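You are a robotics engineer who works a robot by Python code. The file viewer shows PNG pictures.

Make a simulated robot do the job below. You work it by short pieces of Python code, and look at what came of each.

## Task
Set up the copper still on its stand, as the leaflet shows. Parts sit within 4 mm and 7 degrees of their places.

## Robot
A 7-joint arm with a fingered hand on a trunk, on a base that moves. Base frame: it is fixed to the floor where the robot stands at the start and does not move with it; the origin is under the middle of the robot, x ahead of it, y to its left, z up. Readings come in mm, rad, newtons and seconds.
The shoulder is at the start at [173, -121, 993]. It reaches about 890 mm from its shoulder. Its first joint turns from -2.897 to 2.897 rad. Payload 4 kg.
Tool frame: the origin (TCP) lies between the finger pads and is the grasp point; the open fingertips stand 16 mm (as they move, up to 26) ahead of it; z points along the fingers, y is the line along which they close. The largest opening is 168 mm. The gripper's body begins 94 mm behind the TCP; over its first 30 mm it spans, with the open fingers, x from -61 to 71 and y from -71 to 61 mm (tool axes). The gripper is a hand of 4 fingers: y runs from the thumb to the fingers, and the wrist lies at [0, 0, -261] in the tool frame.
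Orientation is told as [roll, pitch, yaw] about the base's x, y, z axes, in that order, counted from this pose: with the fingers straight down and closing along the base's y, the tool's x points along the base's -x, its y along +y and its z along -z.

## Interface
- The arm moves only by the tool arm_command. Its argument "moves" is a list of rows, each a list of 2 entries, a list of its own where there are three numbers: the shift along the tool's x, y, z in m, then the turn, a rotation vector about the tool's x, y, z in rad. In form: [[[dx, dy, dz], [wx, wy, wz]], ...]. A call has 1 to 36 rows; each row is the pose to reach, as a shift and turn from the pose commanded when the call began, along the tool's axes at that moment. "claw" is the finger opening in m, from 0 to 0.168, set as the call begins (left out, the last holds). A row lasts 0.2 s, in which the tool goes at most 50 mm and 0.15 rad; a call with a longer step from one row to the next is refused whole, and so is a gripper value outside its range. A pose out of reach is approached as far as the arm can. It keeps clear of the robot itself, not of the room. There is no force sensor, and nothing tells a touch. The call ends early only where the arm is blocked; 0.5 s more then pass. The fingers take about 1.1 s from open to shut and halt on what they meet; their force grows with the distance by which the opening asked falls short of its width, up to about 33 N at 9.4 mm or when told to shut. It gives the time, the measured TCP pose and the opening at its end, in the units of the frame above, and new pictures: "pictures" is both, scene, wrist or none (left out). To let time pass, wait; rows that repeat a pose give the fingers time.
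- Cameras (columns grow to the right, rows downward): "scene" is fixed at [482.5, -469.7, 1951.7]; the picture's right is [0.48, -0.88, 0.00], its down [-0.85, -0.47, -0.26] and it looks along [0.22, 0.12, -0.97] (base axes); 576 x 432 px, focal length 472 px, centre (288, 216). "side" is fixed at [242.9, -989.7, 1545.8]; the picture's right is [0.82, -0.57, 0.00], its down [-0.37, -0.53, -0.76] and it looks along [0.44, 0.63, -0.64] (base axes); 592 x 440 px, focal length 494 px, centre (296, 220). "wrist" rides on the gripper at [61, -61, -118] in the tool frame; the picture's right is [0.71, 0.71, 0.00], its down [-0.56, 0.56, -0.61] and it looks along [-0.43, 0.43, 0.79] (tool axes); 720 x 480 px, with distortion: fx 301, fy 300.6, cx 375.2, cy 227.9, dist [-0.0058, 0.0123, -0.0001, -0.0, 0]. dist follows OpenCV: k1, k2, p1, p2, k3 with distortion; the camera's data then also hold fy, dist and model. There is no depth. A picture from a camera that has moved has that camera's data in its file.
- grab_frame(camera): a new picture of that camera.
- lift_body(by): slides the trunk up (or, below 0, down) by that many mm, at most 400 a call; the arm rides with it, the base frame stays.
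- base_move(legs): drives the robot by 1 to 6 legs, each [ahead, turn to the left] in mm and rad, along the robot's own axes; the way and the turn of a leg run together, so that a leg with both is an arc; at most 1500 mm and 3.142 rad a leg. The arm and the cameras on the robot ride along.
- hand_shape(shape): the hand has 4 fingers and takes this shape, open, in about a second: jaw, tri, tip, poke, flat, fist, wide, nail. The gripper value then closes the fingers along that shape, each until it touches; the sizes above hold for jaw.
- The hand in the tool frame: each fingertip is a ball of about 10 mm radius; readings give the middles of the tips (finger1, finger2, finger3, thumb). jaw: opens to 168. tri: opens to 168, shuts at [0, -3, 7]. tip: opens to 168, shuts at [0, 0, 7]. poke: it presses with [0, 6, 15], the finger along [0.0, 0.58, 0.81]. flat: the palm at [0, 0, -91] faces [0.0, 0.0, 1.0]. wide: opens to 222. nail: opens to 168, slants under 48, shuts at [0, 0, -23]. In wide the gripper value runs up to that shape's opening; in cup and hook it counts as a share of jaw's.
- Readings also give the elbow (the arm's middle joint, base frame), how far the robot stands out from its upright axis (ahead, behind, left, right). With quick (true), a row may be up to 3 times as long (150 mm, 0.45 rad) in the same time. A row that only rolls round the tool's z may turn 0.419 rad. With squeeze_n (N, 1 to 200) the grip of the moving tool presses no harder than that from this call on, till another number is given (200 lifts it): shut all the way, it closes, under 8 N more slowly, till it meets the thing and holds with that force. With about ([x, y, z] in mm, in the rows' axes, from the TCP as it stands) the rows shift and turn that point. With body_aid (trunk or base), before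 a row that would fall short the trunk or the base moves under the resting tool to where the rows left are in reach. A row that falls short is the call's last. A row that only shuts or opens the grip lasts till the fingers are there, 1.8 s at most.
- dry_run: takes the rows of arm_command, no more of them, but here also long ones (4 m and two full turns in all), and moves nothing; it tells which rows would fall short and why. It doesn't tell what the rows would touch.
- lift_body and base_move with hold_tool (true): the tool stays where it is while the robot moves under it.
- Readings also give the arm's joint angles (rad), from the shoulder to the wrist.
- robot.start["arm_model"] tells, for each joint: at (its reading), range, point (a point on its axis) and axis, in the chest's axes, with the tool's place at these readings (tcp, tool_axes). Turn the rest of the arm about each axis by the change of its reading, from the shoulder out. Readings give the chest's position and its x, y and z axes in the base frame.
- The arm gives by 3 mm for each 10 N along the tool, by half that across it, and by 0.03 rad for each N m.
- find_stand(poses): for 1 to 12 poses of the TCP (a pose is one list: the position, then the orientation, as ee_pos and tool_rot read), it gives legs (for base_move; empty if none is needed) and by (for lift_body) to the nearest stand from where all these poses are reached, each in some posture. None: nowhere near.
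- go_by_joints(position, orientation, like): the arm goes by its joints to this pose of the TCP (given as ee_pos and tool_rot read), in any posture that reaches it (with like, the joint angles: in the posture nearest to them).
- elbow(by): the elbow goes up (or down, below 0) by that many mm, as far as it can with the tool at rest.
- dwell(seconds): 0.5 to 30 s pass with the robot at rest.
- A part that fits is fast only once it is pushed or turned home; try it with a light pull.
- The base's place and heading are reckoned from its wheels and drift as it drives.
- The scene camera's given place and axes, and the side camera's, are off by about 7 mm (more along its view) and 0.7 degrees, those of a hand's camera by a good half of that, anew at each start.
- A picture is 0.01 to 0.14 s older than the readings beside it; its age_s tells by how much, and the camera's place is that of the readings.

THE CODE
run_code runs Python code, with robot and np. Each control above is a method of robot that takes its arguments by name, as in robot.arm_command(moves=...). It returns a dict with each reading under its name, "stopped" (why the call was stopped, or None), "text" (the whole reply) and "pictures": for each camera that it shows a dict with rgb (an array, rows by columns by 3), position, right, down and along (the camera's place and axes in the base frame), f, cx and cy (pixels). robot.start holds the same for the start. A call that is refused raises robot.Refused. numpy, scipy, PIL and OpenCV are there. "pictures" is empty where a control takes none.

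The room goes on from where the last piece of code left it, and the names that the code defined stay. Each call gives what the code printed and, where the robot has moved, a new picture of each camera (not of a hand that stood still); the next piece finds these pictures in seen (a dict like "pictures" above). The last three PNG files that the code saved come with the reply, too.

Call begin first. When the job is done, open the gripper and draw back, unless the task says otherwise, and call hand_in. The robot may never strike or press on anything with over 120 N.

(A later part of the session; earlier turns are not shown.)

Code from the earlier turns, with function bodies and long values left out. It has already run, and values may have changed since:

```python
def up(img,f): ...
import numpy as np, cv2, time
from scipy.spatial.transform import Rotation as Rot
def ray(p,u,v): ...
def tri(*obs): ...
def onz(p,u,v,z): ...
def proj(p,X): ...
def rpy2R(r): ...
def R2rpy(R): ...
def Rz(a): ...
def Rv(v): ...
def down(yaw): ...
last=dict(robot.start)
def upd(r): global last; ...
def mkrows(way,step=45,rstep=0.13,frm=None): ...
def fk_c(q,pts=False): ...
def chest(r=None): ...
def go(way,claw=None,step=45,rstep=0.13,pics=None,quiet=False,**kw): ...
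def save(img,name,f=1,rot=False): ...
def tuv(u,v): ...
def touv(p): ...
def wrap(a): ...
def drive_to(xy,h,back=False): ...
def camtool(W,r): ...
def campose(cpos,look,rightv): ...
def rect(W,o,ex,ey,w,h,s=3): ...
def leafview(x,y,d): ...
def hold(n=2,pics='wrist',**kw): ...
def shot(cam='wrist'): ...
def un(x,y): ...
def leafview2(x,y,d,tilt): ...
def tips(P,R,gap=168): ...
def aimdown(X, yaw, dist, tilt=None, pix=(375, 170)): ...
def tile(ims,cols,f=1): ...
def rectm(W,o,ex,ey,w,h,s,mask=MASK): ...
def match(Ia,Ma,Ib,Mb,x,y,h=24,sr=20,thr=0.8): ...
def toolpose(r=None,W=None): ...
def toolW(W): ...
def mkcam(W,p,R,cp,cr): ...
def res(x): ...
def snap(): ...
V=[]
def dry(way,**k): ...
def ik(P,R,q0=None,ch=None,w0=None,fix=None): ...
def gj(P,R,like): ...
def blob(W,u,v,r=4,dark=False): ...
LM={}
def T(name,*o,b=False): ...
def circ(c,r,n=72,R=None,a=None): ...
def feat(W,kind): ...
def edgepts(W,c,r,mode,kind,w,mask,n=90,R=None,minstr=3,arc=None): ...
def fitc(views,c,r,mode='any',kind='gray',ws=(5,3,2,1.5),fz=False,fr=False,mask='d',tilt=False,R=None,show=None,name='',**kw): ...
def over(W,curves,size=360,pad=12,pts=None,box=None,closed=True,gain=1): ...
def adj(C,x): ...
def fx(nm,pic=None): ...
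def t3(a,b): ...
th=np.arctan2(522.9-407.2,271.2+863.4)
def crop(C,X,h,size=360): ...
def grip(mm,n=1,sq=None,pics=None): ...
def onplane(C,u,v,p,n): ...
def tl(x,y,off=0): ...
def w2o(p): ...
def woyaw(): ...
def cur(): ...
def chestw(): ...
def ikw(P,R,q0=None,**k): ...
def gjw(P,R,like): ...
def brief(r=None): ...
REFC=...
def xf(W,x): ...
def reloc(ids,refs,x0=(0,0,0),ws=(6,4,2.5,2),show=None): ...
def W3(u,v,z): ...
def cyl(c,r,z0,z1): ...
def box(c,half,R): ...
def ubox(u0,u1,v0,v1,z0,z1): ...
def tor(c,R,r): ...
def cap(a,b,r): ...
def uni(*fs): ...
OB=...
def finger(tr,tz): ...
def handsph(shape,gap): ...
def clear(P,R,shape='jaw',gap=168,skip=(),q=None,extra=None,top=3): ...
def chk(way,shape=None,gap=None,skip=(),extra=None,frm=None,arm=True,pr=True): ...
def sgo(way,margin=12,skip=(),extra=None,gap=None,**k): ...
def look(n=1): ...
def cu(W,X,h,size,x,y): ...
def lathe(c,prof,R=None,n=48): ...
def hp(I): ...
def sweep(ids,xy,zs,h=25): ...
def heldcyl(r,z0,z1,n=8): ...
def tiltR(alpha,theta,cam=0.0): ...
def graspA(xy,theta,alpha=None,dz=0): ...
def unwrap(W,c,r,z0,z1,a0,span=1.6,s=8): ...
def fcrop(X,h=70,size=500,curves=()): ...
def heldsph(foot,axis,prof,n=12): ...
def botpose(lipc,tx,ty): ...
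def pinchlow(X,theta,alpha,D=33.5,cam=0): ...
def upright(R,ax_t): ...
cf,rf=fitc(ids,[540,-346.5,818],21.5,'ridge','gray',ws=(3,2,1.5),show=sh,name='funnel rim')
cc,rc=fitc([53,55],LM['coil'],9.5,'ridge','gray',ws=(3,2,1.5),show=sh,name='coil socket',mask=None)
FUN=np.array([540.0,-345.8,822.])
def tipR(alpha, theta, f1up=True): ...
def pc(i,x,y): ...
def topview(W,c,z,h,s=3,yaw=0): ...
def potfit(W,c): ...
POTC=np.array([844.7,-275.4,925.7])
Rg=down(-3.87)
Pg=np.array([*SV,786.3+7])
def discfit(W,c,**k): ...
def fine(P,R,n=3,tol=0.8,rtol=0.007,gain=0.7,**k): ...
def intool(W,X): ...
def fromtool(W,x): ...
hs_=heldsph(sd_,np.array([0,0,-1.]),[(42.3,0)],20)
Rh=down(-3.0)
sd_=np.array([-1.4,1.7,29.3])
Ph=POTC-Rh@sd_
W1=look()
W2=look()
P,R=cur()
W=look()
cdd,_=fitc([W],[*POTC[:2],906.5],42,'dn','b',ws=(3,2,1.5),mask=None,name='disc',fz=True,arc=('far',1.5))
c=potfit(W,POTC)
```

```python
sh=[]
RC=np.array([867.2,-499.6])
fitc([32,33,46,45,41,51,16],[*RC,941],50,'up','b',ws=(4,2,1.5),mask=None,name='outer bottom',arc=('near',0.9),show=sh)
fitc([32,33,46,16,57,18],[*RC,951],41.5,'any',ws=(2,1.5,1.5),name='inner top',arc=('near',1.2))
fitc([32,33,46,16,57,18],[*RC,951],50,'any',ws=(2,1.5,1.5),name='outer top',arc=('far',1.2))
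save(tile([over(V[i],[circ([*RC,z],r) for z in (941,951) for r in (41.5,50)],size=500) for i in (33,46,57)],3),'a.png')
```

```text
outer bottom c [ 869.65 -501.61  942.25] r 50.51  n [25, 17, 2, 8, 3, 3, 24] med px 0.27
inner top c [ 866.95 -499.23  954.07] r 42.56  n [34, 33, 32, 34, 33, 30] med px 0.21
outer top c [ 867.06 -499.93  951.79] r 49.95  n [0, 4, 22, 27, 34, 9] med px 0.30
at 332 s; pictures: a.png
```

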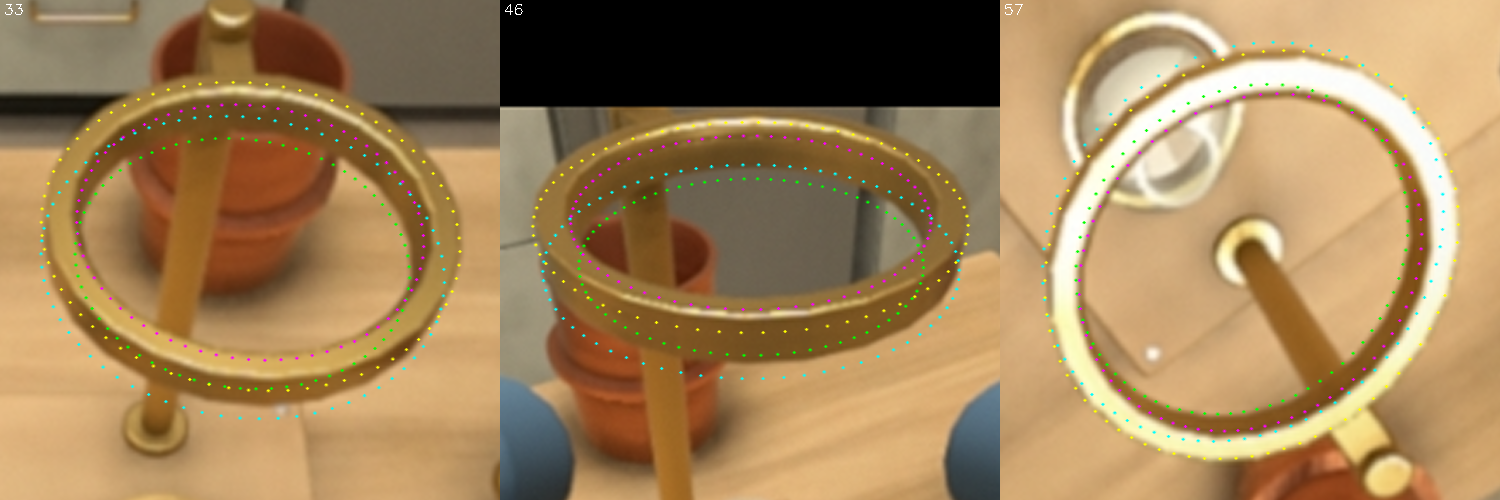

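```python
RC=np.array([867.0,-499.5])
save(tile([over(V[i],[circ([*RC,z],r) for z in (945,954.5) for r in (41.8,50)],size=500) for i in (33,46,57)],3),'a.png')
def band(c,r0,r1,z0,z1):
    def f(X):
        a=np.abs(np.linalg.norm(X[:,:2]-c,axis=1)-(r0+r1)/2)-(r1-r0)/2;b=np.maximum(z0-X[:,2],X[:,2]-z1)
        return np.hypot(np.maximum(a,0),np.maximum(b,0))+np.minimum(np.maximum(a,b),0)
    return f
OB['ring']=uni(band(RC,41.5,50.2,944.5,955),cap([935.6,-492.6,775],[935.6,-492.6,957],7),cap([915,-495,950],[935,-492.6,950],7))
for t in (22,27,32,37,42,47):
    R=tipR(th,np.radians(t),True);row=[]
    for z,g in ((872,60),(872,47),(882,47),(892,47),(902,47)):
        P=np.array([*RC,z])-R[:,2]*7;c=clear(P,R,'tip',g,skip=('bottle',),top=1)[0];row.append((c[0],c[2]))
    print(t,row)
for t in (25,27,29,31,33):
    for a in (44,47,50,53):
        R=tipR(th+np.radians(a),np.radians(t),True);P=FUN+[0,0,-4.5]-R[:,2]*7
        print(t,a,clear(P,R,'tip',60,skip=('funnel',),top=3))
```

```text
22 [(-9.5, 'dist1'), (-9.5, 'dist1'), (-2.1, 'dist1'), (2.9, 'prox2'), (0.0, 'dist2')]
27 [(-8.9, 'dist1'), (-8.9, 'dist1'), (-0.7, 'dist1'), (5.0, 'prox4'), (1.6, 'dist2')]
32 [(-7.7, 'dist1'), (-7.7, 'dist1'), (1.4, 'dist1'), (7.8, 'prox2'), (3.4, 'dist4')]
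37 [(-5.4, 'dist1'), (-5.4, 'dist1'), (4.2, 'tip1'), (10.4, 'prox2'), (5.5, 'dist2')]
42 [(-2.0, 'tip1'), (-2.0, 'tip1'), (7.8, 'tip1'), (13.3, 'prox4'), (7.9, 'dist4')]
47 [(2.5, 'tip1'), (2.5, 'tip1'), (12.5, 'tip1'), (16.6, 'prox2'), (10.4, 'dist4')]
25 44 [(11.4, 'thermo', 'prox2'), (17.5, 'rack', 'tip2'), (18.1, 'coil', 'tip4')]
25 47 [(13.6, 'thermo', 'prox2'), (16.0, 'table', 'tip3'), (17.5, 'rack', 'tip2')]
25 50 [(14.1, 'table', 'tip3'), (15.9, 'thermo', 'prox2'), (17.5, 'rack', 'tip2')]
25 53 [(13.0, 'table', 'tip3'), (15.7, 'coil', 'dist1'), (17.5, 'rack', 'tip2')]
27 44 [(10.0, 'thermo', 'prox2'), (14.7, 'table', 'tip3'), (17.5, 'rack', 'tip2')]
27 47 [(12.0, 'table', 'tip3'), (12.1, 'thermo', 'prox2'), (17.5, 'rack', 'tip2')]
27 50 [(9.9, 'table', 'tip3'), (14.4, 'thermo', 'prox2'), (17.5, 'rack', 'tip2')]
27 53 [(8.7, 'table', 'tip3'), (16.5, 'coil', 'tip1'), (16.9, 'thermo', 'prox2')]
29 44 [(8.6, 'thermo', 'prox2'), (11.0, 'table', 'tip3'), (17.5, 'rack', 'tip2')]
29 47 [(8.1, 'table', 'tip3'), (10.7, 'thermo', 'prox2'), (17.5, 'rack', 'tip2')]
29 50 [(5.7, 'table', 'tip3'), (13.0, 'thermo', 'prox2'), (17.5, 'rack', 'tip2')]
29 53 [(4.5, 'table', 'tip3'), (15.5, 'thermo', 'prox2'), (17.5, 'coil', 'tip1')]
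31 44 [(7.5, 'thermo', 'prox2'), (7.6, 'table', 'tip3'), (17.5, 'rack', 'tip2')]
31 47 [(4.3, 'table', 'tip3'), (9.5, 'thermo', 'prox2'), (17.5, 'rack', 'tip2')]
31 50 [(1.6, 'table', 'tip3'), (11.7, 'thermo', 'prox2'), (17.5, 'rack', 'tip2')]
31 53 [(0.4, 'table', 'tip3'), (14.2, 'thermo', 'prox2'), (17.5, 'rack', 'tip2')]
33 44 [(4.5, 'table', 'tip3'), (6.5, 'thermo', 'prox2'), (17.5, 'rack', 'tip2')]
33 47 [(0.7, 'table', 'tip3'), (8.4, 'thermo', 'prox2'), (17.5, 'rack', 'tip2')]
33 50 [(-2.5, 'table', 'tip3'), (10.6, 'thermo', 'prox2'), (17.5, 'rack', 'tip2')]
33 53 [(-3.7, 'table', 'tip3'), (13.0, 'thermo', 'prox2'), (17.5, 'rack', 'tip2')]
at 332 s; pictures: a.png
```

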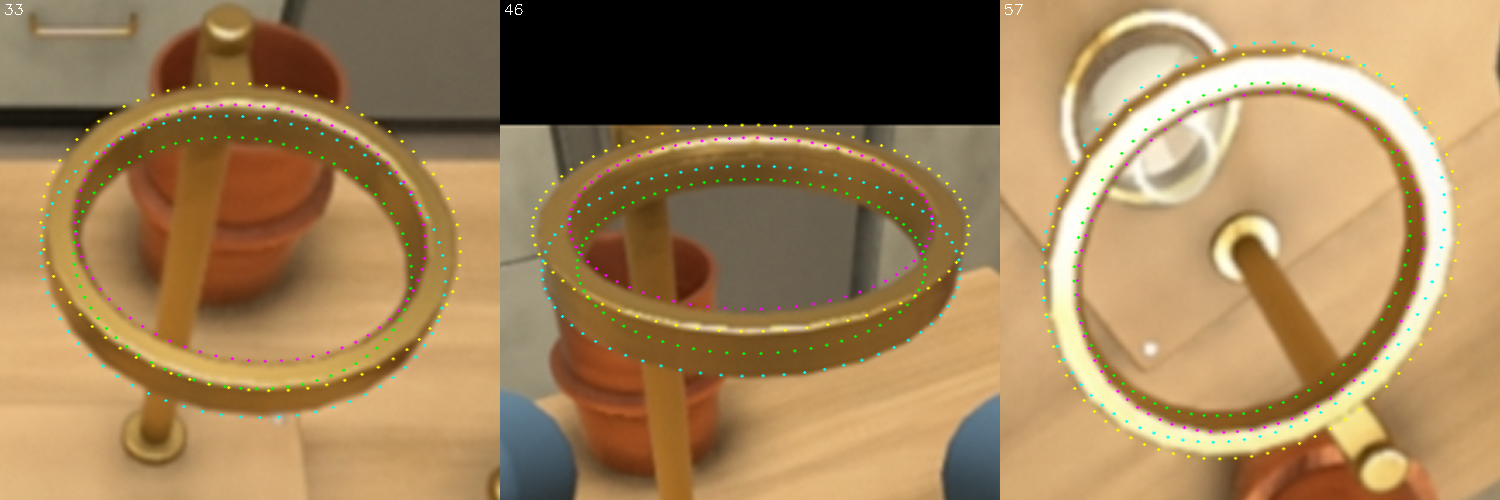

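```python
for a in (20,30,45):
  for t in (27,31,35,40,45):
    R=tipR(th+np.radians(a),np.radians(t),True);row=[]
    for z,g in ((872,58),(872,47),(882,47),(892,47),(902,47)):
        P=np.array([*RC,z])-R[:,2]*7;c=clear(P,R,'tip',g,skip=('bottle',),top=1)[0];row.append((c[0],c[2]))
    print(a,t,row)
R=tipR(th+np.radians(30),np.radians(31),True);print(clear(np.array([*RC,872])-R[:,2]*7,R,'tip',58,skip=('bottle',),top=5))
for t in (31,33,35,37):
    for a in (36,39,42):
        R=tipR(th+np.radians(a),np.radians(t),True);P=FUN+[0,0,-4.5]-R[:,2]*7
        print(t,a,clear(P,R,'tip',58,skip=('funnel',),top=2))
```

```text
20 27 [(2.4, 'palm'), (2.4, 'palm'), (4.5, 'prox2'), (5.0, 'prox2'), (1.6, 'dist2')]
20 31 [(1.0, 'palm'), (1.0, 'palm'), (7.3, 'prox2'), (7.2, 'prox2'), (3.0, 'dist2')]
20 35 [(2.2, 'palm'), (2.2, 'palm'), (9.4, 'palm'), (9.4, 'prox2'), (4.7, 'dist4')]
20 40 [(5.8, 'palm'), (5.8, 'palm'), (11.0, 'palm'), (12.1, 'prox4'), (6.9, 'dist4')]
20 45 [(5.0, 'palm'), (5.0, 'palm'), (13.5, 'palm'), (15.3, 'prox4'), (9.4, 'dist2')]
30 27 [(2.4, 'palm'), (2.4, 'palm'), (4.5, 'prox4'), (5.0, 'prox2'), (1.6, 'dist2')]
30 31 [(1.0, 'palm'), (1.0, 'palm'), (7.3, 'prox2'), (7.2, 'prox2'), (3.0, 'dist2')]
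30 35 [(2.2, 'palm'), (2.2, 'palm'), (9.4, 'palm'), (9.4, 'prox2'), (4.7, 'dist2')]
30 40 [(5.8, 'palm'), (5.8, 'palm'), (11.0, 'palm'), (12.1, 'prox4'), (6.9, 'dist2')]
30 45 [(5.0, 'palm'), (5.0, 'palm'), (13.5, 'palm'), (15.3, 'prox2'), (9.4, 'dist2')]
45 27 [(2.4, 'palm'), (2.4, 'palm'), (4.5, 'prox2'), (5.0, 'prox2'), (1.6, 'dist2')]
45 31 [(1.0, 'palm'), (1.0, 'palm'), (7.3, 'prox4'), (7.2, 'prox4'), (3.0, 'dist2')]
45 35 [(2.2, 'palm'), (2.2, 'palm'), (9.4, 'palm'), (9.4, 'prox4'), (4.7, 'dist4')]
45 40 [(5.8, 'palm'), (5.8, 'palm'), (11.0, 'palm'), (12.1, 'prox2'), (6.9, 'dist2')]
45 45 [(5.0, 'palm'), (5.0, 'palm'), (13.5, 'palm'), (15.3, 'prox2'), (9.4, 'dist4')]
[(1.0, 'ring', 'palm'), (41.6, 'board', 'tip3'), (54.9, 'table', 'tip3'), (74.7, 'jar1', 'tip3'), (80.2, 'pot', 'dist4')]
31 36 [(1.8, 'thermo', 'prox2'), (13.5, 'coil', 'tip4')]
31 39 [(3.9, 'thermo', 'prox2'), (13.4, 'table', 'tip3')]
31 42 [(6.0, 'thermo', 'prox2'), (9.9, 'table', 'tip3')]
33 36 [(1.4, 'thermo', 'prox2'), (13.5, 'coil', 'tip4')]
33 39 [(3.3, 'thermo', 'prox2'), (10.7, 'table', 'tip3')]
33 42 [(5.1, 'thermo', 'prox2'), (7.0, 'table', 'tip3')]
35 36 [(1.4, 'thermo', 'prox2'), (12.1, 'table', 'tip3')]
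35 39 [(3.0, 'thermo', 'prox2'), (8.5, 'table', 'tip3')]
35 42 [(4.4, 'thermo', 'prox2'), (4.7, 'table', 'tip3')]
37 36 [(1.6, 'thermo', 'prox2'), (10.4, 'table', 'tip3')]
37 39 [(3.0, 'thermo', 'prox2'), (6.8, 'table', 'tip3')]
37 42 [(3.1, 'table', 'tip3'), (4.0, 'thermo', 'prox2')]
at 332 s; pictures: none, as the robot has not moved
```

```python
REFC['pot']=(POTC,44.8,'up','gray');REFC['funnel']=(cf,23.43,'ridge','gray');REFC['coil']=(cc,10.5,'ridge','gray')
sgo([(W3(300,-700,1100),down(-2.6))])
upd(robot.base_move(legs=[[-235,0]]));brief()
ids=[look()['id']]
sgo([(W3(100,-700,1060),down(-0.8))]);ids.append(look()['id'])
reloc(ids,['pot','column','funnel','ring']);print(touv(chestw()[0]))
RF=tipR(th+np.radians(45.5),np.radians(30),True);PF=FUN+[0,0,-4.5]-RF[:,2]*7
q,e=ikw(PF,RF,[0.9,-1.4,0.3,2.2,0,0.3,1.4],w0=[1,.01,.01,.01,.3,.01,.01]);print(q,e)
q,e=ikw(PF+[0,0,160],RF,q,w0=[1,.01,.01,.01,.3,.01,.01]);print(q,e)
```

```text
clear [(80.7, 'pot', 'tip4'), (84.1, 'ring', 'tip2'), (131.0, 'leaflet', 'tip1'), (152.7, 'bar', 'tip1')] ikerr 0.0
t 333.0 W [ 777.1 -393.2 1102. ] rpy [ 0.003  0.001 -2.6  ] gap 167.6 q [0.159, -0.408, -0.129, 1.861, 0.021, 1.407, 1.351] chestz 1107.1 stop None
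t 335.0 W [ 543.1 -415.8 1103. ] rpy [ 0.004 -0.001 -2.603] gap 167.6 q [0.155, -0.41, -0.126, 1.857, 0.03, 1.41, 1.347] chestz 1109.8 stop None
clear [(153.6, 'coil', 'tip1'), (185.0, 'thermo', 'tip1'), (190.1, 'pot', 'tip2'), (191.1, 'ring', 'tip3')] ikerr 0.0
t 340.1 W [ 578.9 -414.9 1057. ] rpy [ 0.001 -0.002 -0.796] gap 167.6 q [0.368, -0.672, 0.084, 1.78, 0.003, 1.276, -0.384] chestz 1108.4 stop None
reloc [ 0.717 -0.963 -7.656] med 0.2841280540067371 [(78, 'pot', 0), (78, 'column', 0), (78, 'funnel', 55), (78, 'ring', 15), (79, 'pot', 10), (79, 'column', 73), (79, 'funnel', 90), (79, 'ring', 40)]
[-439.483 -730.729]
[ 0.901 -1.383  0.565  2.27  -0.166 -0.191  1.25 ] 8.733590462611244e-05
[ 0.901 -1.381  0.059  2.222 -0.175  0.356  1.341] 5.089336185007292e-06
at 340 s; pictures: scene, wrist, side
```

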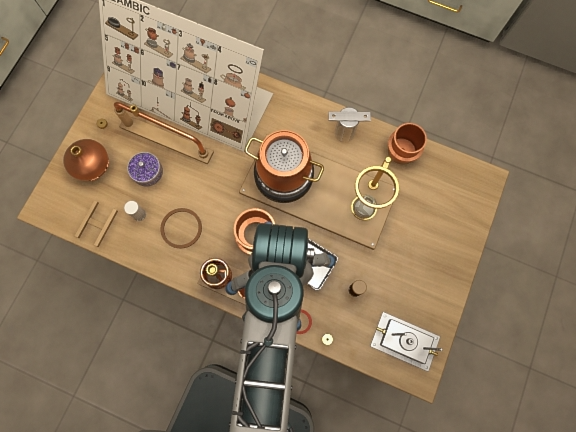

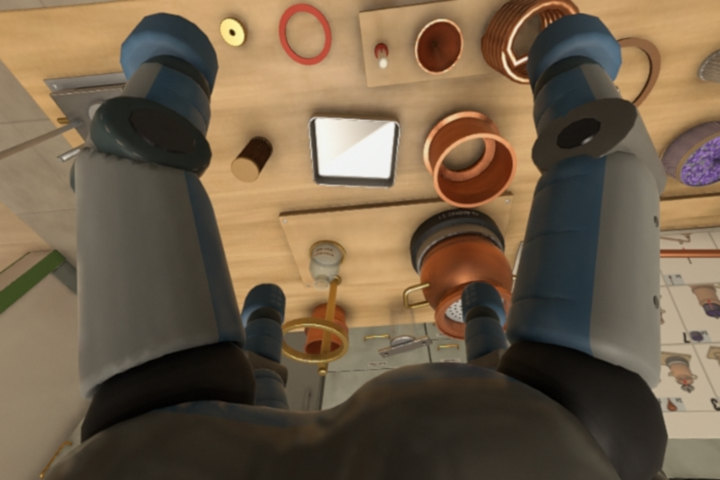

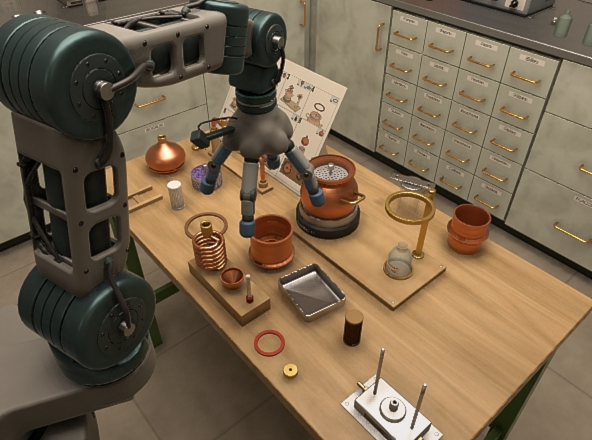

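```python
brief()
upd(robot.hand_shape(shape='tip'));grip(60,2);print(last['fingertips'])
Pu=PF+[0,0,200]
q,e=ikw(Pu,RF,[0.9,-1.38,0.06,2.2,-0.17,0.36,1.34],w0=[1,.01,.01,.01,.3,.01,.01]);print(q,e)
chk([(Pu,RF)],arm=False)
gjw(Pu,RF,q)
W=look()
save(over(W,lathe(FUN,[(23.4,0.8),(25,-10)]),size=600,pad=60),'a.png')
```

```text
t 340.4 W [ 579.3 -413.5 1057.1] rpy [ 0.001 -0.002 -0.803] gap 167.6 q [0.368, -0.674, 0.084, 1.78, 0.003, 1.276, -0.384] chestz 1108.4 stop None
[[123.1, 0.0, -12.6], [0.2, 39.0, 7.1], [-124.2, 0.9, -13.4], [1.3, -39.3, 6.8]]
[ 0.9   -1.376 -0.02   2.155 -0.189  0.5    1.368] 1.1697174232382341e-05
clear [(111.9, 'coil', 'tip4'), (123.0, 'thermo', 'tip3'), (166.9, 'funnel', 'tip3'), (177.7, 'column', 'tip2')] ikerr 0.0
t 346.3 W [ 538.7 -348.9 1024.1] rpy [ 0.     0.52  -2.244] gap 59.4 q [0.838, -1.3, -0.052, 2.185, -0.197, 0.506, 1.358] chestz 1108.2 stop None
at 347 s; pictures: scene, wrist, side, a.png
```

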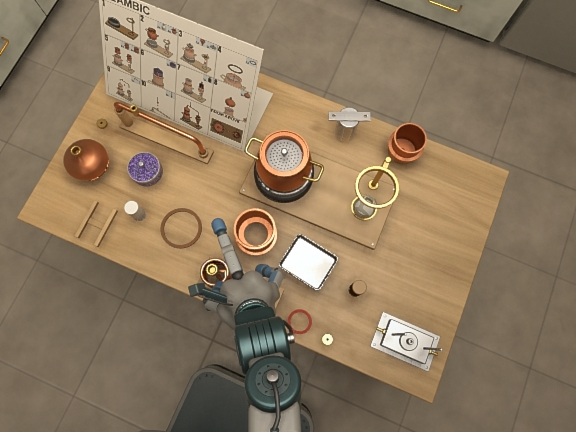

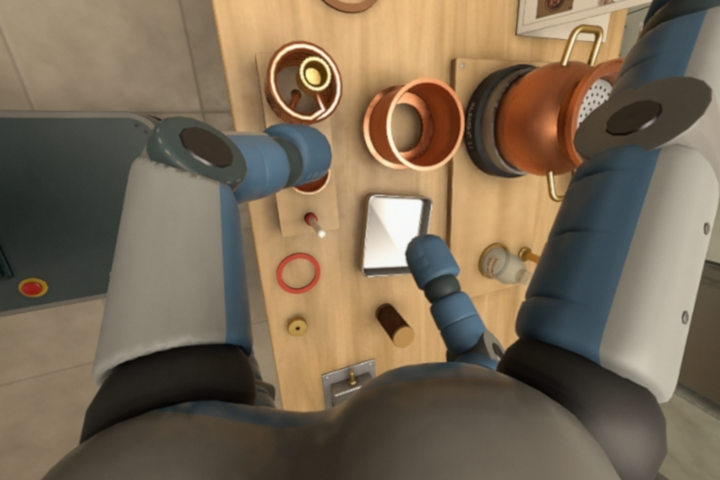

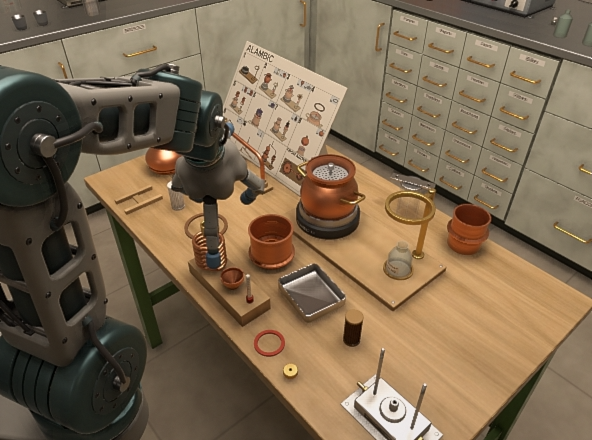

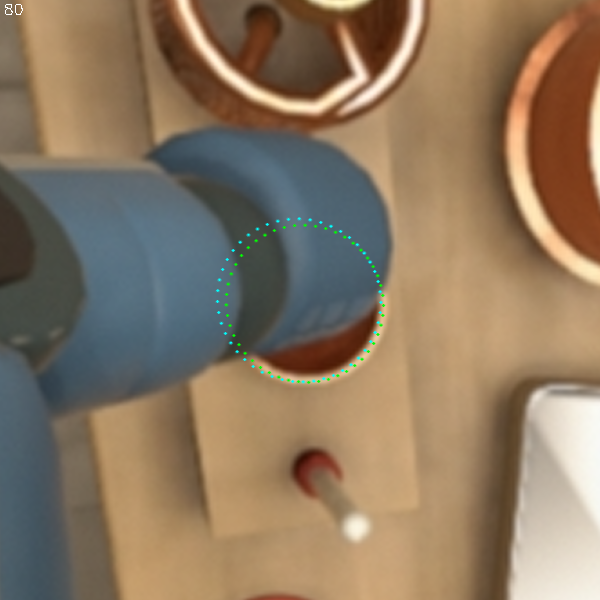

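```python
fF=np.array([np.cos(th+np.radians(45.5)),np.sin(th+np.radians(45.5)),0]);lF=np.cross([0,0,1],fF)
for back in (0,15,30,50):
    for lat in (0,-10,10):
        print(back,lat,end=' ');chk([(PF+[0,0,100]-fF*back+lF*lat,RF),(PF,RF)],skip=('funnel',),arm=False)
```

```text
0 0 clear [(7.7, 'table', 'tip3'), (8.9, 'thermo', 'prox2'), (17.5, 'rack', 'tip2'), (19.2, 'coil', 'tip4')] ikerr 0.0
0 -10 clear [(7.7, 'table', 'tip3'), (8.9, 'thermo', 'prox2'), (17.5, 'rack', 'tip2'), (19.2, 'coil', 'tip4')] ikerr 0.0
0 10 clear [(7.7, 'table', 'tip3'), (8.9, 'thermo', 'prox2'), (17.5, 'rack', 'tip2'), (17.8, 'coil', 'tip4')] ikerr 0.0
15 0 clear [(7.7, 'table', 'tip3'), (8.9, 'thermo', 'prox2'), (17.5, 'rack', 'tip2'), (19.2, 'coil', 'tip4')] ikerr 0.0
15 -10 clear [(7.7, 'table', 'tip3'), (8.9, 'thermo', 'prox2'), (17.5, 'rack', 'tip2'), (19.2, 'coil', 'tip4')] ikerr 0.0
15 10 clear [(7.7, 'table', 'tip3'), (8.9, 'thermo', 'prox2'), (17.5, 'rack', 'tip2'), (19.2, 'coil', 'tip4')] ikerr 0.0
30 0 clear [(7.7, 'table', 'tip3'), (8.1, 'thermo', 'dist2'), (17.5, 'rack', 'tip2'), (19.2, 'coil', 'tip4')] ikerr 0.0
30 -10 clear [(7.7, 'table', 'tip3'), (8.9, 'thermo', 'prox2'), (17.5, 'rack', 'tip2'), (19.2, 'coil', 'tip4')] ikerr 0.0
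30 10 clear [(6.8, 'thermo', 'dist2'), (7.7, 'table', 'tip3'), (17.5, 'rack', 'tip2'), (19.2, 'coil', 'tip4')] ikerr 0.0
50 0 clear [(0.6, 'thermo', 'tip2'), (7.7, 'table', 'tip3'), (17.5, 'rack', 'tip2'), (19.2, 'coil', 'tip4')] ikerr 0.0
50 -10 clear [(1.6, 'thermo', 'tip2'), (7.7, 'table', 'tip3'), (17.5, 'rack', 'tip2'), (19.2, 'coil', 'tip4')] ikerr 0.0
50 10 clear [(-0.4, 'thermo', 'dist2'), (7.7, 'table', 'tip3'), (17.5, 'rack', 'tip2'), (19.2, 'coil', 'tip4')] ikerr 0.0
at 347 s; pictures: none, as the robot has not moved
```

```python
sgo([(PF+[0,0,70],RF,25),(PF+[0,0,28],RF,12)],margin=6,skip=('funnel',));fine(PF+[0,0,28],RF)
W=look();sh=[]
c,_=fitc([W],cf,23.43,'ridge','gray',ws=(3,2,1.5),mask=None,fr=True,fz=True,name='funnel');print(c-cf)
tt=onz(W,*blob(W,*proj(W,LM['thermo'])[0],5),867.3);print('thermo',tt-LM['thermo'])
save(tile([over(W,[circ(cf,23.43),circ(LM['thermo'],4)],size=600,pad=40)]+fcrop(PF,60,600)[:1],2),'a.png')
```

```text
clear [(15.9, 'thermo', 'dist2'), (19.2, 'coil', 'tip4'), (32.3, 'table', 'tip3'), (37.2, 'rack', 'tip3')] ikerr 0.0
t 350.3 W [ 537.6 -348.3  849.6] rpy [ 0.     0.521 -2.245] gap 59.4 q [0.831, -1.302, 0.442, 2.33, -0.169, -0.124, 1.25] chestz 1107.9 stop None
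fine err [-0.1  0.3 -0.4] [-3.  2.  1.] gap 59.4 n 1
funnel c [ 540.19 -345.82  822.88] r 23.22  n [90] med px 0.06
[ 0.173 -0.032 -0.   ]
thermo [-0.902  1.857  0.026]
at 351 s; pictures: scene, wrist, side, a.png
```

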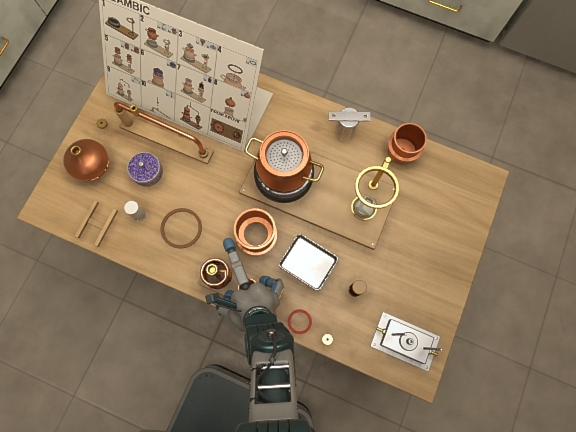

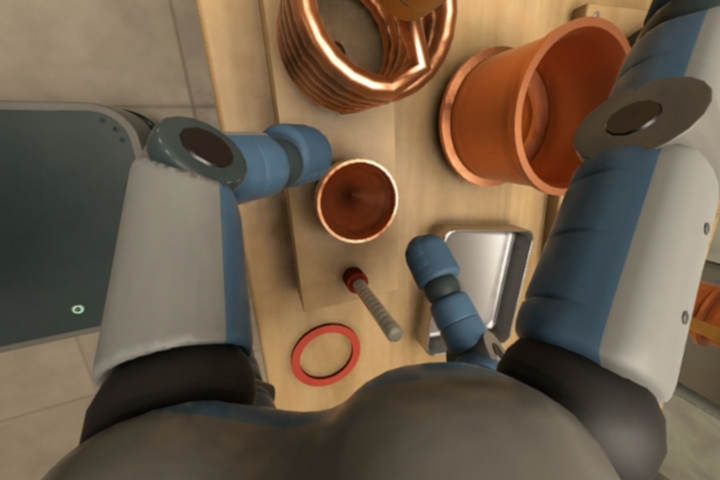

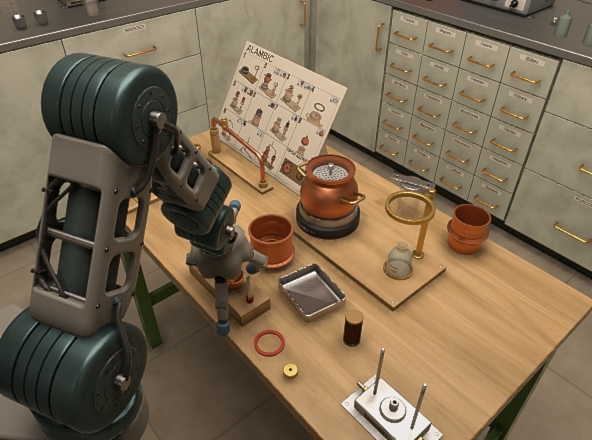

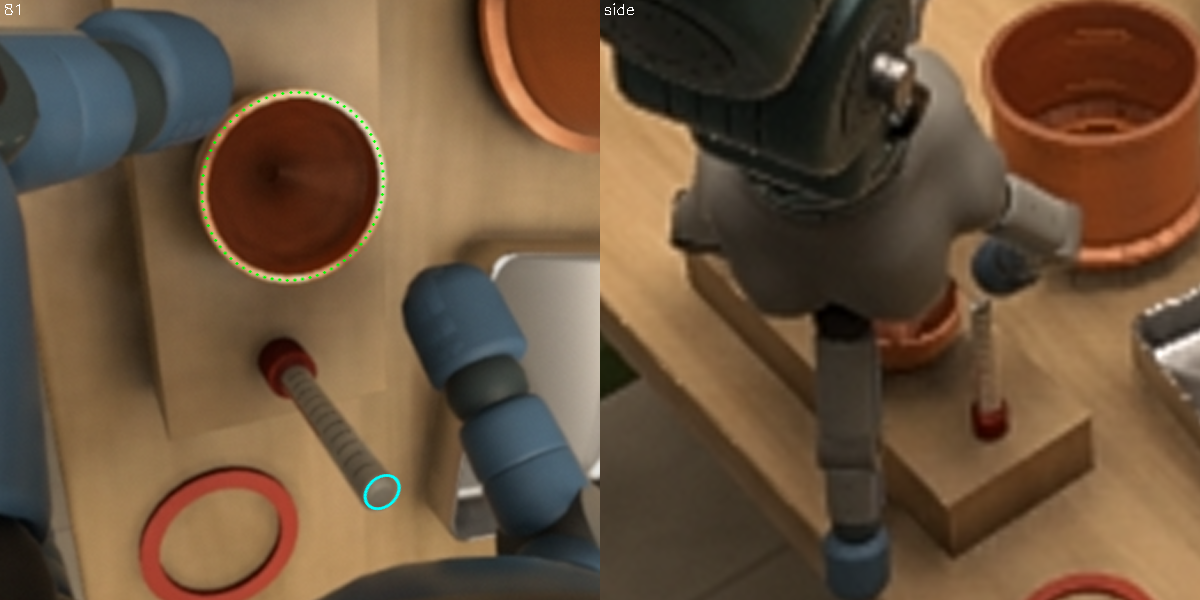

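```python
PF=np.array([540.1,-345.8,818.0])-RF[:,2]*7
sgo([(PF,RF,6)],margin=6,skip=('funnel',));fine(PF,RF)
Wb=look()
grip(36,3,sq=5);print(last['finger_gap'],last['fingertips']);Wg=snap()
def funfit(W,c,R=None,**k):
    sh=[];r=fitc([W],c,23.3,'ridge','gray',ws=(3,2,1.5),mask=None,fr=True,name='funnel',R=R,show=sh,**k);return r[0],sh[0]
c0,i0=funfit(Wb,cf);c1,i1=funfit(Wg,cf)
go([(PF+[0,0,12],RF,4),(PF+[0,0,45],RF,8)]);W=look();print(last['finger_gap'],last['fingertips'])
c2,i2=funfit(W,c1+W['tp']-Wg['tp'])
for w,c in((Wb,c0),(Wg,c1),(W,c2)): print(intool(w,c))
save(tile([i0,i1,i2]+fcrop(PF+[0,0,20],50,360)[:1],4),'a.png')
```

```text
clear [(7.9, 'table', 'tip3'), (9.3, 'thermo', 'prox2'), (18.0, 'rack', 'tip2'), (19.1, 'coil', 'tip4')] ikerr 0.0
t 352.4 W [ 538.4 -347.3  824.4] rpy [ 0.004  0.53  -2.244] gap 59.4 q [0.826, -1.295, 0.541, 2.321, -0.173, -0.223, 1.23] chestz 1107.9 stop None
fine err [ 1.  -1.1  0.4] [ 5. -1.  1.] gap 59.4 n 2
44.1 [[106.7, 0.1, 0.4], [0.5, 30.4, 5.5], [-107.7, 0.1, -0.8], [0.4, -30.9, 5.7]]
funnel c [ 540.66 -346.75  822.48] r 23.30  n [90] med px 0.07
funnel c [ 541.14 -346.68  822.41] r 23.30  n [83] med px 0.09
t 358.3 W [ 536.  -347.2  868. ] rpy [-0.003  0.527 -2.247] gap 44.0 q [0.82, -1.292, 0.372, 2.346, -0.173, -0.075, 1.26] chestz 1107.9 stop None
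44.0 [[101.5, -0.4, 2.8], [0.5, 30.4, 5.5], [-101.7, 0.6, 2.3], [0.4, -30.9, 5.7]]
funnel c [ 538.41 -344.28  865.78] r 23.30  n [84] med px 0.13
[ 2.184 -0.484  3.331]
[ 2.456 -0.159  3.575]
[ 2.357 -0.094  3.777]
at 359 s; pictures: scene, wrist, side, a.png
```

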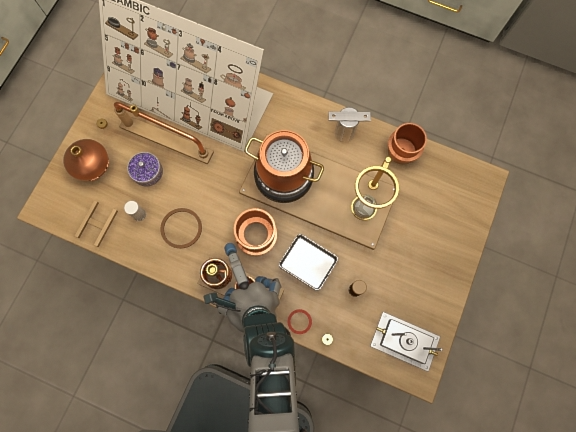

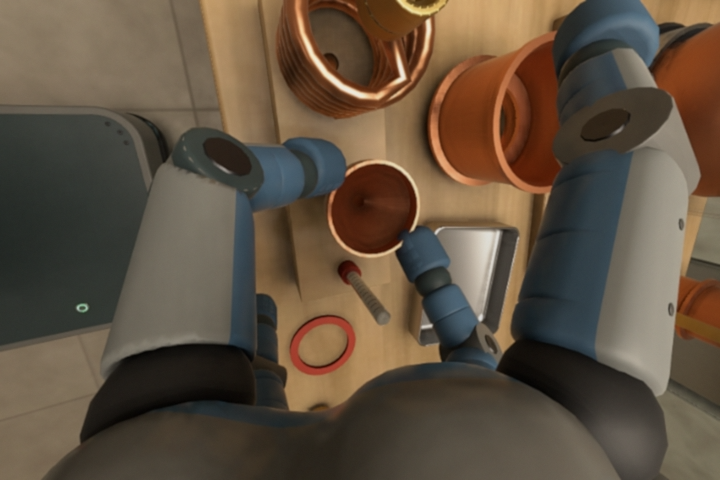

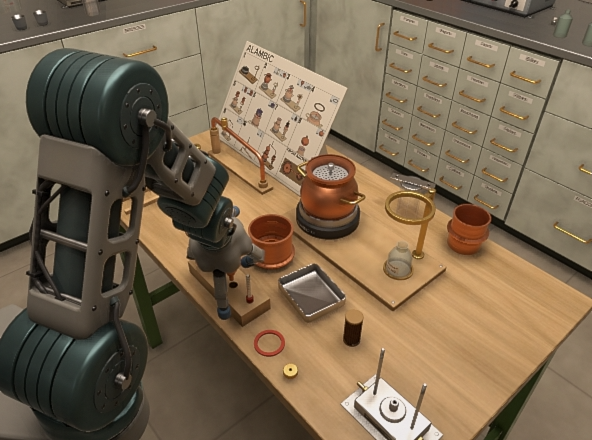

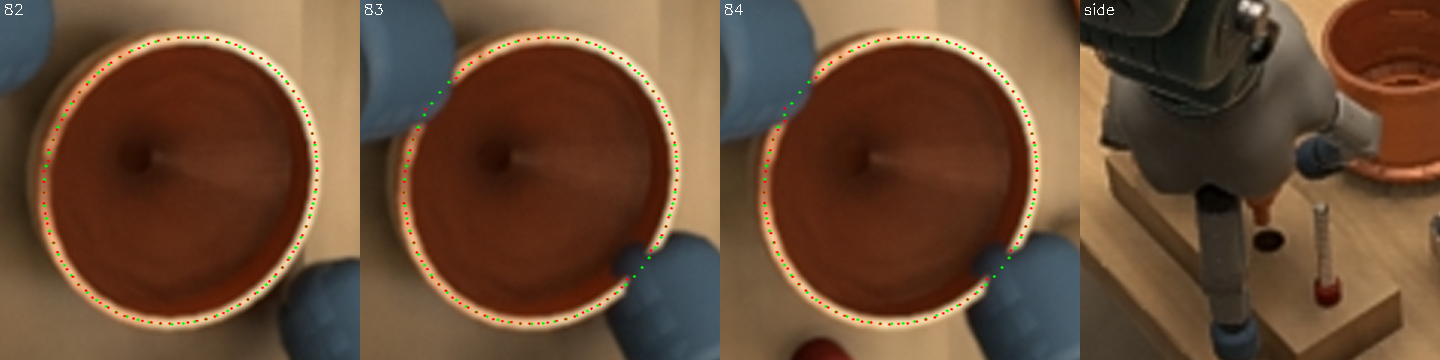

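```python
fr_=intool(W,c2);fa_=W['tR'].T@[0,0,1.];OB.pop('funnel');REFC.pop('funnel')
FPF=[(25,0),(25,-10),(5,-32),(4,-55)]
hf=heldsph(fr_,fa_,FPF)
sgo([(PF+[0,0,140],RF,15)],extra=hf,margin=5);print(last['fingertips'])
Rv_=tipR(th+np.radians(45.5)+0.0,np.radians(30),True)
sgo([(W3(170,-800,990),Rv_,30)],extra=hf);print(last['fingertips'])
upd(robot.dwell(seconds=3));print(last['fingertips'],last['finger_gap'])
W=look();c2,i2=funfit(W,fromtool(W,fr_));print(intool(W,c2))
save(tile(fcrop(c2+[0,0,-20],45,700,lathe(c2,FPF,n=24))[:1]+fcrop(c2+[0,0,-20],45,700)[:1],2),'a.png')
```

```text
clear [(21.2, 'coil', 'tip4'), (22.9, 'thermo', 'dist2'), (26.4, 'rack', 'held'), (55.9, 'table', 'tip3')] ikerr 0.0
t 360.4 W [ 538.8 -348.2  964.5] rpy [ 0.001  0.52  -2.251] gap 44.0 q [0.81, -1.276, 0.059, 2.297, -0.175, 0.286, 1.321] chestz 1107.9 stop None
[[101.5, -0.4, 2.8], [0.5, 30.4, 5.5], [-101.7, 0.6, 2.3], [0.4, -30.9, 5.7]]
clear [(49.5, 'thermo', 'held'), (58.4, 'coil', 'held'), (80.9, 'press', 'tip3'), (103.5, 'column', 'held')] ikerr 0.0
t 362.2 W [ 657.3 -508.3  989.7] rpy [-0.     0.521 -2.249] gap 44.0 q [1.021, -0.895, 0.353, 1.812, -0.503, 0.586, 1.0] chestz 1107.6 stop None
[[101.5, -0.4, 2.8], [0.2, 28.7, 5.0], [-101.7, 0.6, 2.3], [-0.5, -32.0, 7.5]]
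[[101.5, -0.4, 2.8], [0.2, 28.7, 5.0], [-101.7, 0.6, 2.3], [-0.5, -32.0, 7.5]] 44.0
funnel c [ 659.38 -504.26  987.51] r 23.30  n [84] med px 0.14
[ 2.588 -0.667  3.534]
at 366 s; pictures: scene, wrist, side, a.png
```

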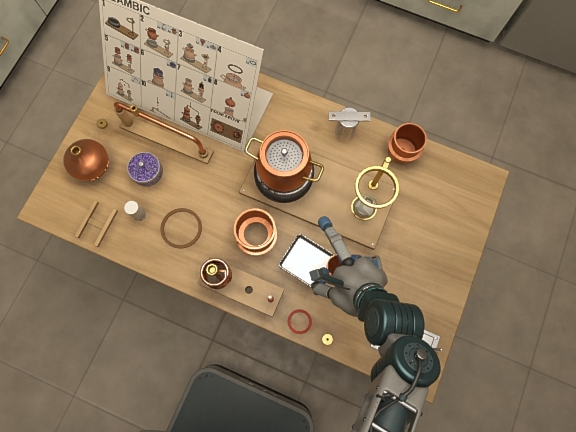

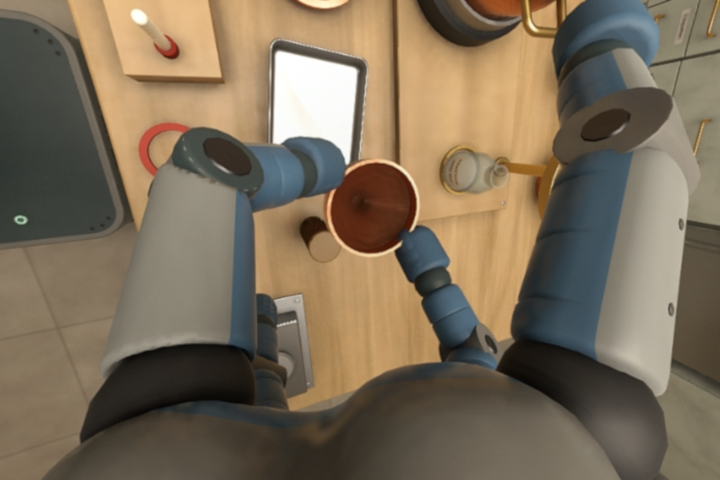

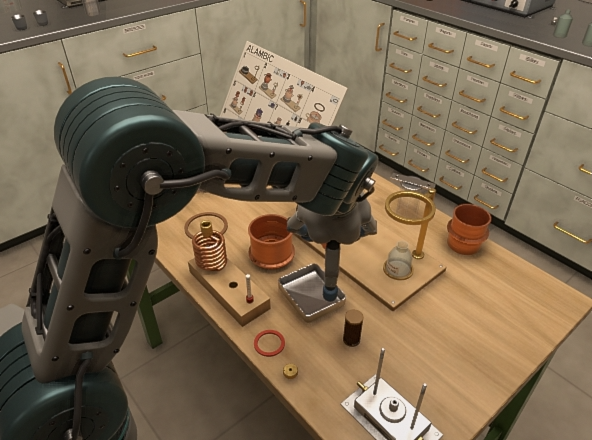

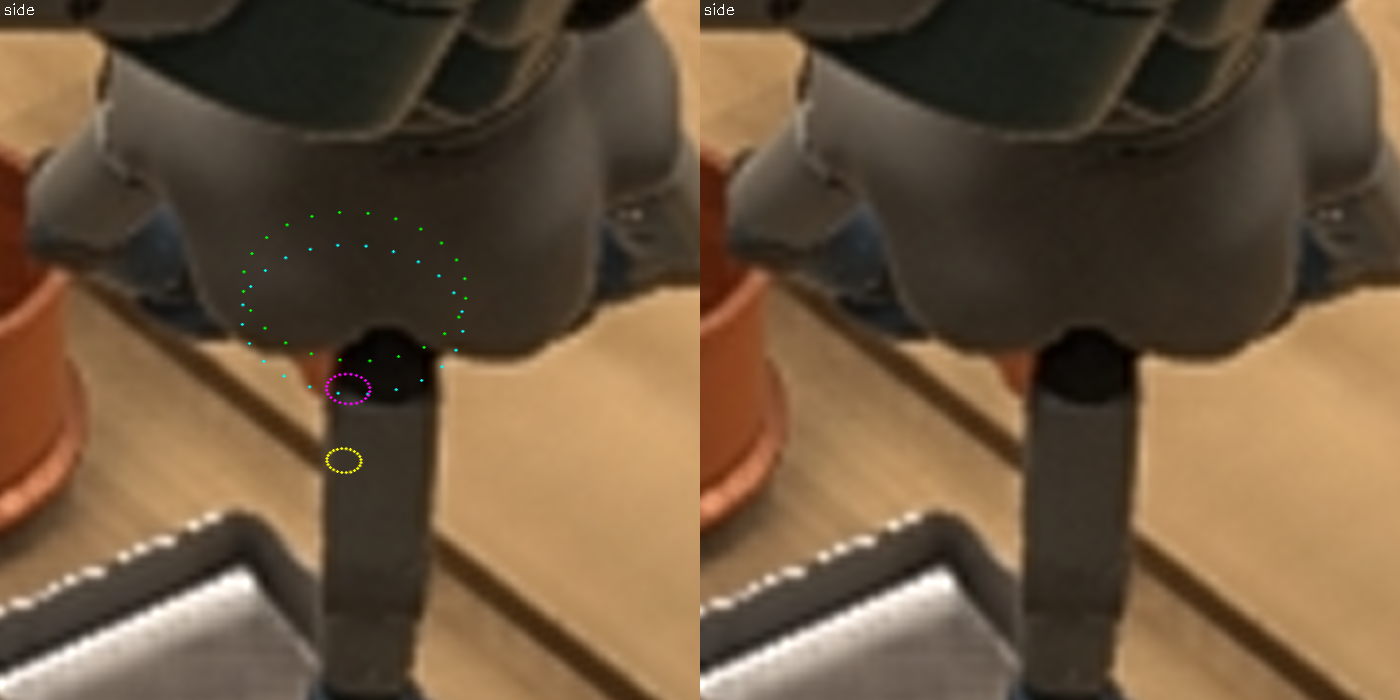

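```python
SPREAD=[101.5,2.8]
def handsph(shape,gap):
    S=[];L=[]
    for i,dv in enumerate(([1,0],[0,1],[-1,0],[0,-1])):
        tr,tz=gap/2+9.4,7
        if shape in('tip','nail') and i%2==0: tr,tz=SPREAD
        elif shape=='nail' and gap<=48: tz=-23
        b,m,t=finger(tr,tz);dv=np.array(dv)
        for s in np.linspace(0,1,11): q=b+(m-b)*s;S.append([*(dv*q[0]),q[1],11.3]);L.append('prox%d'%(i+1))
        for s in np.linspace(1/12,1,12): q=m+(t-m)*s;S.append([*(dv*q[0]),q[1],10 if s<1 else 9.5]);L.append(('dist%d' if s<.8 else 'tip%d')%(i+1))
        S.append([*(dv*42),-110,17]);L.append('knuckle')
    for a in np.arange(12)*np.pi/6:
        for r_,z,rr in((30,-106,15),(30,-125,17),(22,-145,15)): S.append([r_*np.cos(a),r_*np.sin(a),z,rr]);L.append('palm')
    S+=[[0,0,-111,20],[0,0,-170,35],[0,0,-200,42],[0,0,-230,48],[0,0,-261,58],[64,-64,-126,19],[50,-50,-130,10],[38,-38,-135,10]];L+=['palm','wrist','wrist','wrist','wrist','cam','cam','cam']
    return np.array(S),L
aP=th-np.radians(24)
Rv_=tipR(aP,np.radians(30),True)
sgo([(W3(230,-790,960),Rv_,20)],extra=hf,rstep=0.1);print(last['fingertips'])
W=look();c2,i2=funfit(W,fromtool(W,fr_));print(intool(W,c2))
save(tile(fcrop(c2+[0,0,-20],40,700,lathe(c2,FPF,n=24))[:1]+fcrop(c2+[0,0,-20],40,700)[:1],2),'a.png')
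```

```text
clear [(47.1, 'ring', 'tip1'), (100.1, 'thermo', 'tip3'), (100.9, 'press', 'tip3'), (101.1, 'jar1', 'tip3')] ikerr 0.0
t 368.6 W [ 716.5 -491.4  960.4] rpy [0.002 0.523 2.82 ] gap 44.0 q [0.585, -0.929, 0.368, 1.901, 0.389, 0.443, 2.075] chestz 1107.6 stop None
[[101.5, -0.4, 2.8], [0.2, 28.7, 5.0], [-101.7, 0.6, 2.3], [-0.5, -32.0, 7.5]]
funnel c [ 720.6  -491.65  959.67] r 23.30  n [59] med px 0.14
[ 2.878 -0.875  3.181]
at 369 s; pictures: scene, wrist, side, a.png
```

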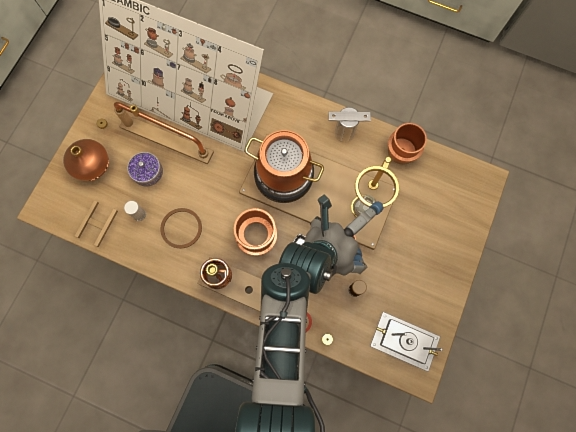

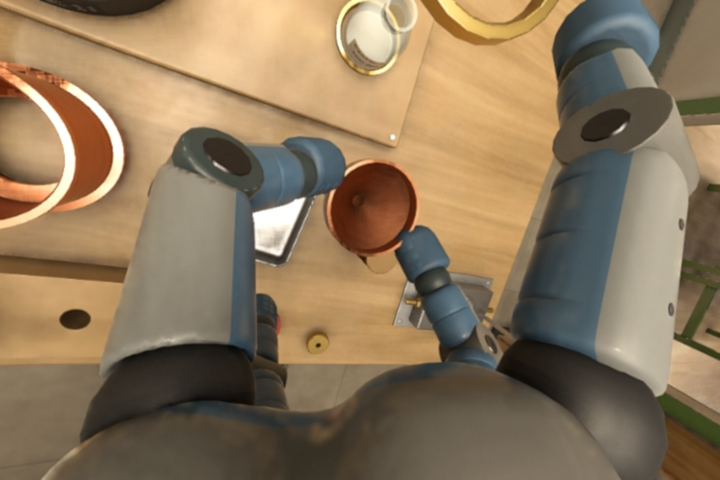

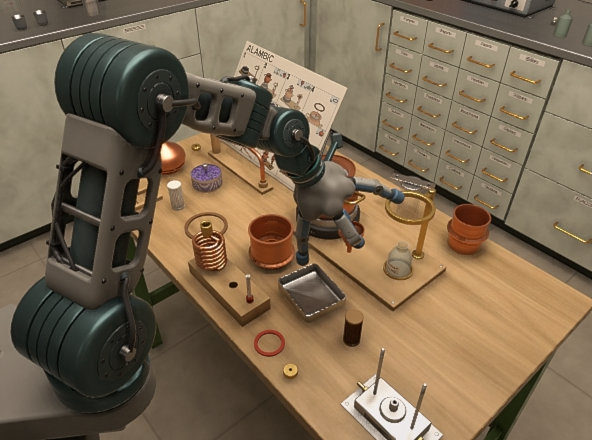

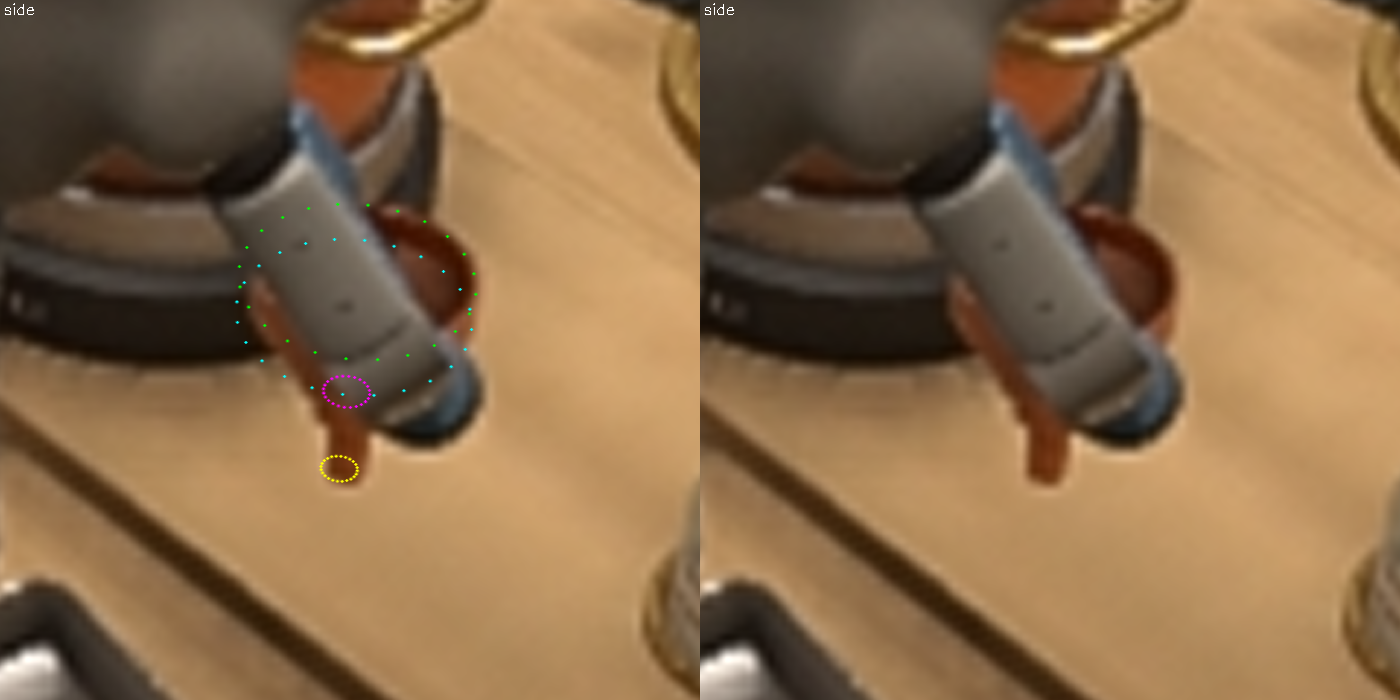

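```python
save(tile([over(w,lathe(c,[(23.3,0),(3,-34),(3,-45)],R=Rot.align_vectors([w['tR']@fa_],[[0,0,1]])[0].as_matrix(),n=24),size=500) for w,c in((Wb,c0),(V[-2],fromtool(V[-2],[2.588,-0.667,3.534])),(W,c2))],3),'a.png')
sh=[]
cl,rl=fitc([V[-1],V[-2],V[77],V[79]],[866.5,-499.2,851],12.1,'ridge','b',ws=(3,2,1.5),mask=None,name='lip',show=sh,minstr=2)
save(tile(sh,4),'b.png')
fr_=np.array([2.7,-0.7,3.4]);MOUTH=np.array([866.6,-499.2,851.])
def funpose(theta,tipz,alpha=None):
    R=tipR(aP if alpha is None else alpha,np.radians(theta),True);ax=R@fa_
    # axis passes through the mouth's centre; stem tip is tipz above the mouth
    tip=MOUTH+ax*tipz/ax[2];return tip+ax*57-R@fr_,R
for t in (30,34,38,42,46,50):
    print(t,[(tz,)+clear(*funpose(t,tz),'tip',44,skip=('bottle',),top=1)[0][::2] for tz in (4,-6,-16,-22,-27)])
```

```text
lip c [ 864.14 -502.3   849.52] r 12.02  n [52, 90, 90, 90] med px 0.15
30 [(4, -1.6, 'dist4'), (-6, 4.9, 'dist4'), (-16, 3.8, 'dist1'), (-22, -0.5, 'dist1'), (-27, -4.5, 'dist1')]
34 [(4, 1.0, 'dist4'), (-6, 7.9, 'dist4'), (-16, 1.7, 'dist1'), (-22, -2.8, 'dist1'), (-27, -6.0, 'dist1')]
38 [(4, 4.3, 'dist4'), (-6, 7.7, 'tip1'), (-16, 0.3, 'dist1'), (-22, -4.0, 'dist1'), (-27, -8.1, 'dist1')]
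42 [(4, 8.1, 'dist4'), (-6, 6.7, 'tip1'), (-16, -0.9, 'tip1'), (-22, -5.4, 'dist1'), (-27, -8.2, 'dist1')]
46 [(4, 11.8, 'dist4'), (-6, 7.2, 'tip1'), (-16, -1.2, 'tip1'), (-22, -5.6, 'tip1'), (-27, -9.6, 'tip1')]
50 [(4, 16.1, 'dist4'), (-6, 10.2, 'tip1'), (-16, 0.2, 'tip1'), (-22, -5.7, 'tip1'), (-27, -9.4, 'tip1')]
at 369 s; pictures: a.png, b.png
```

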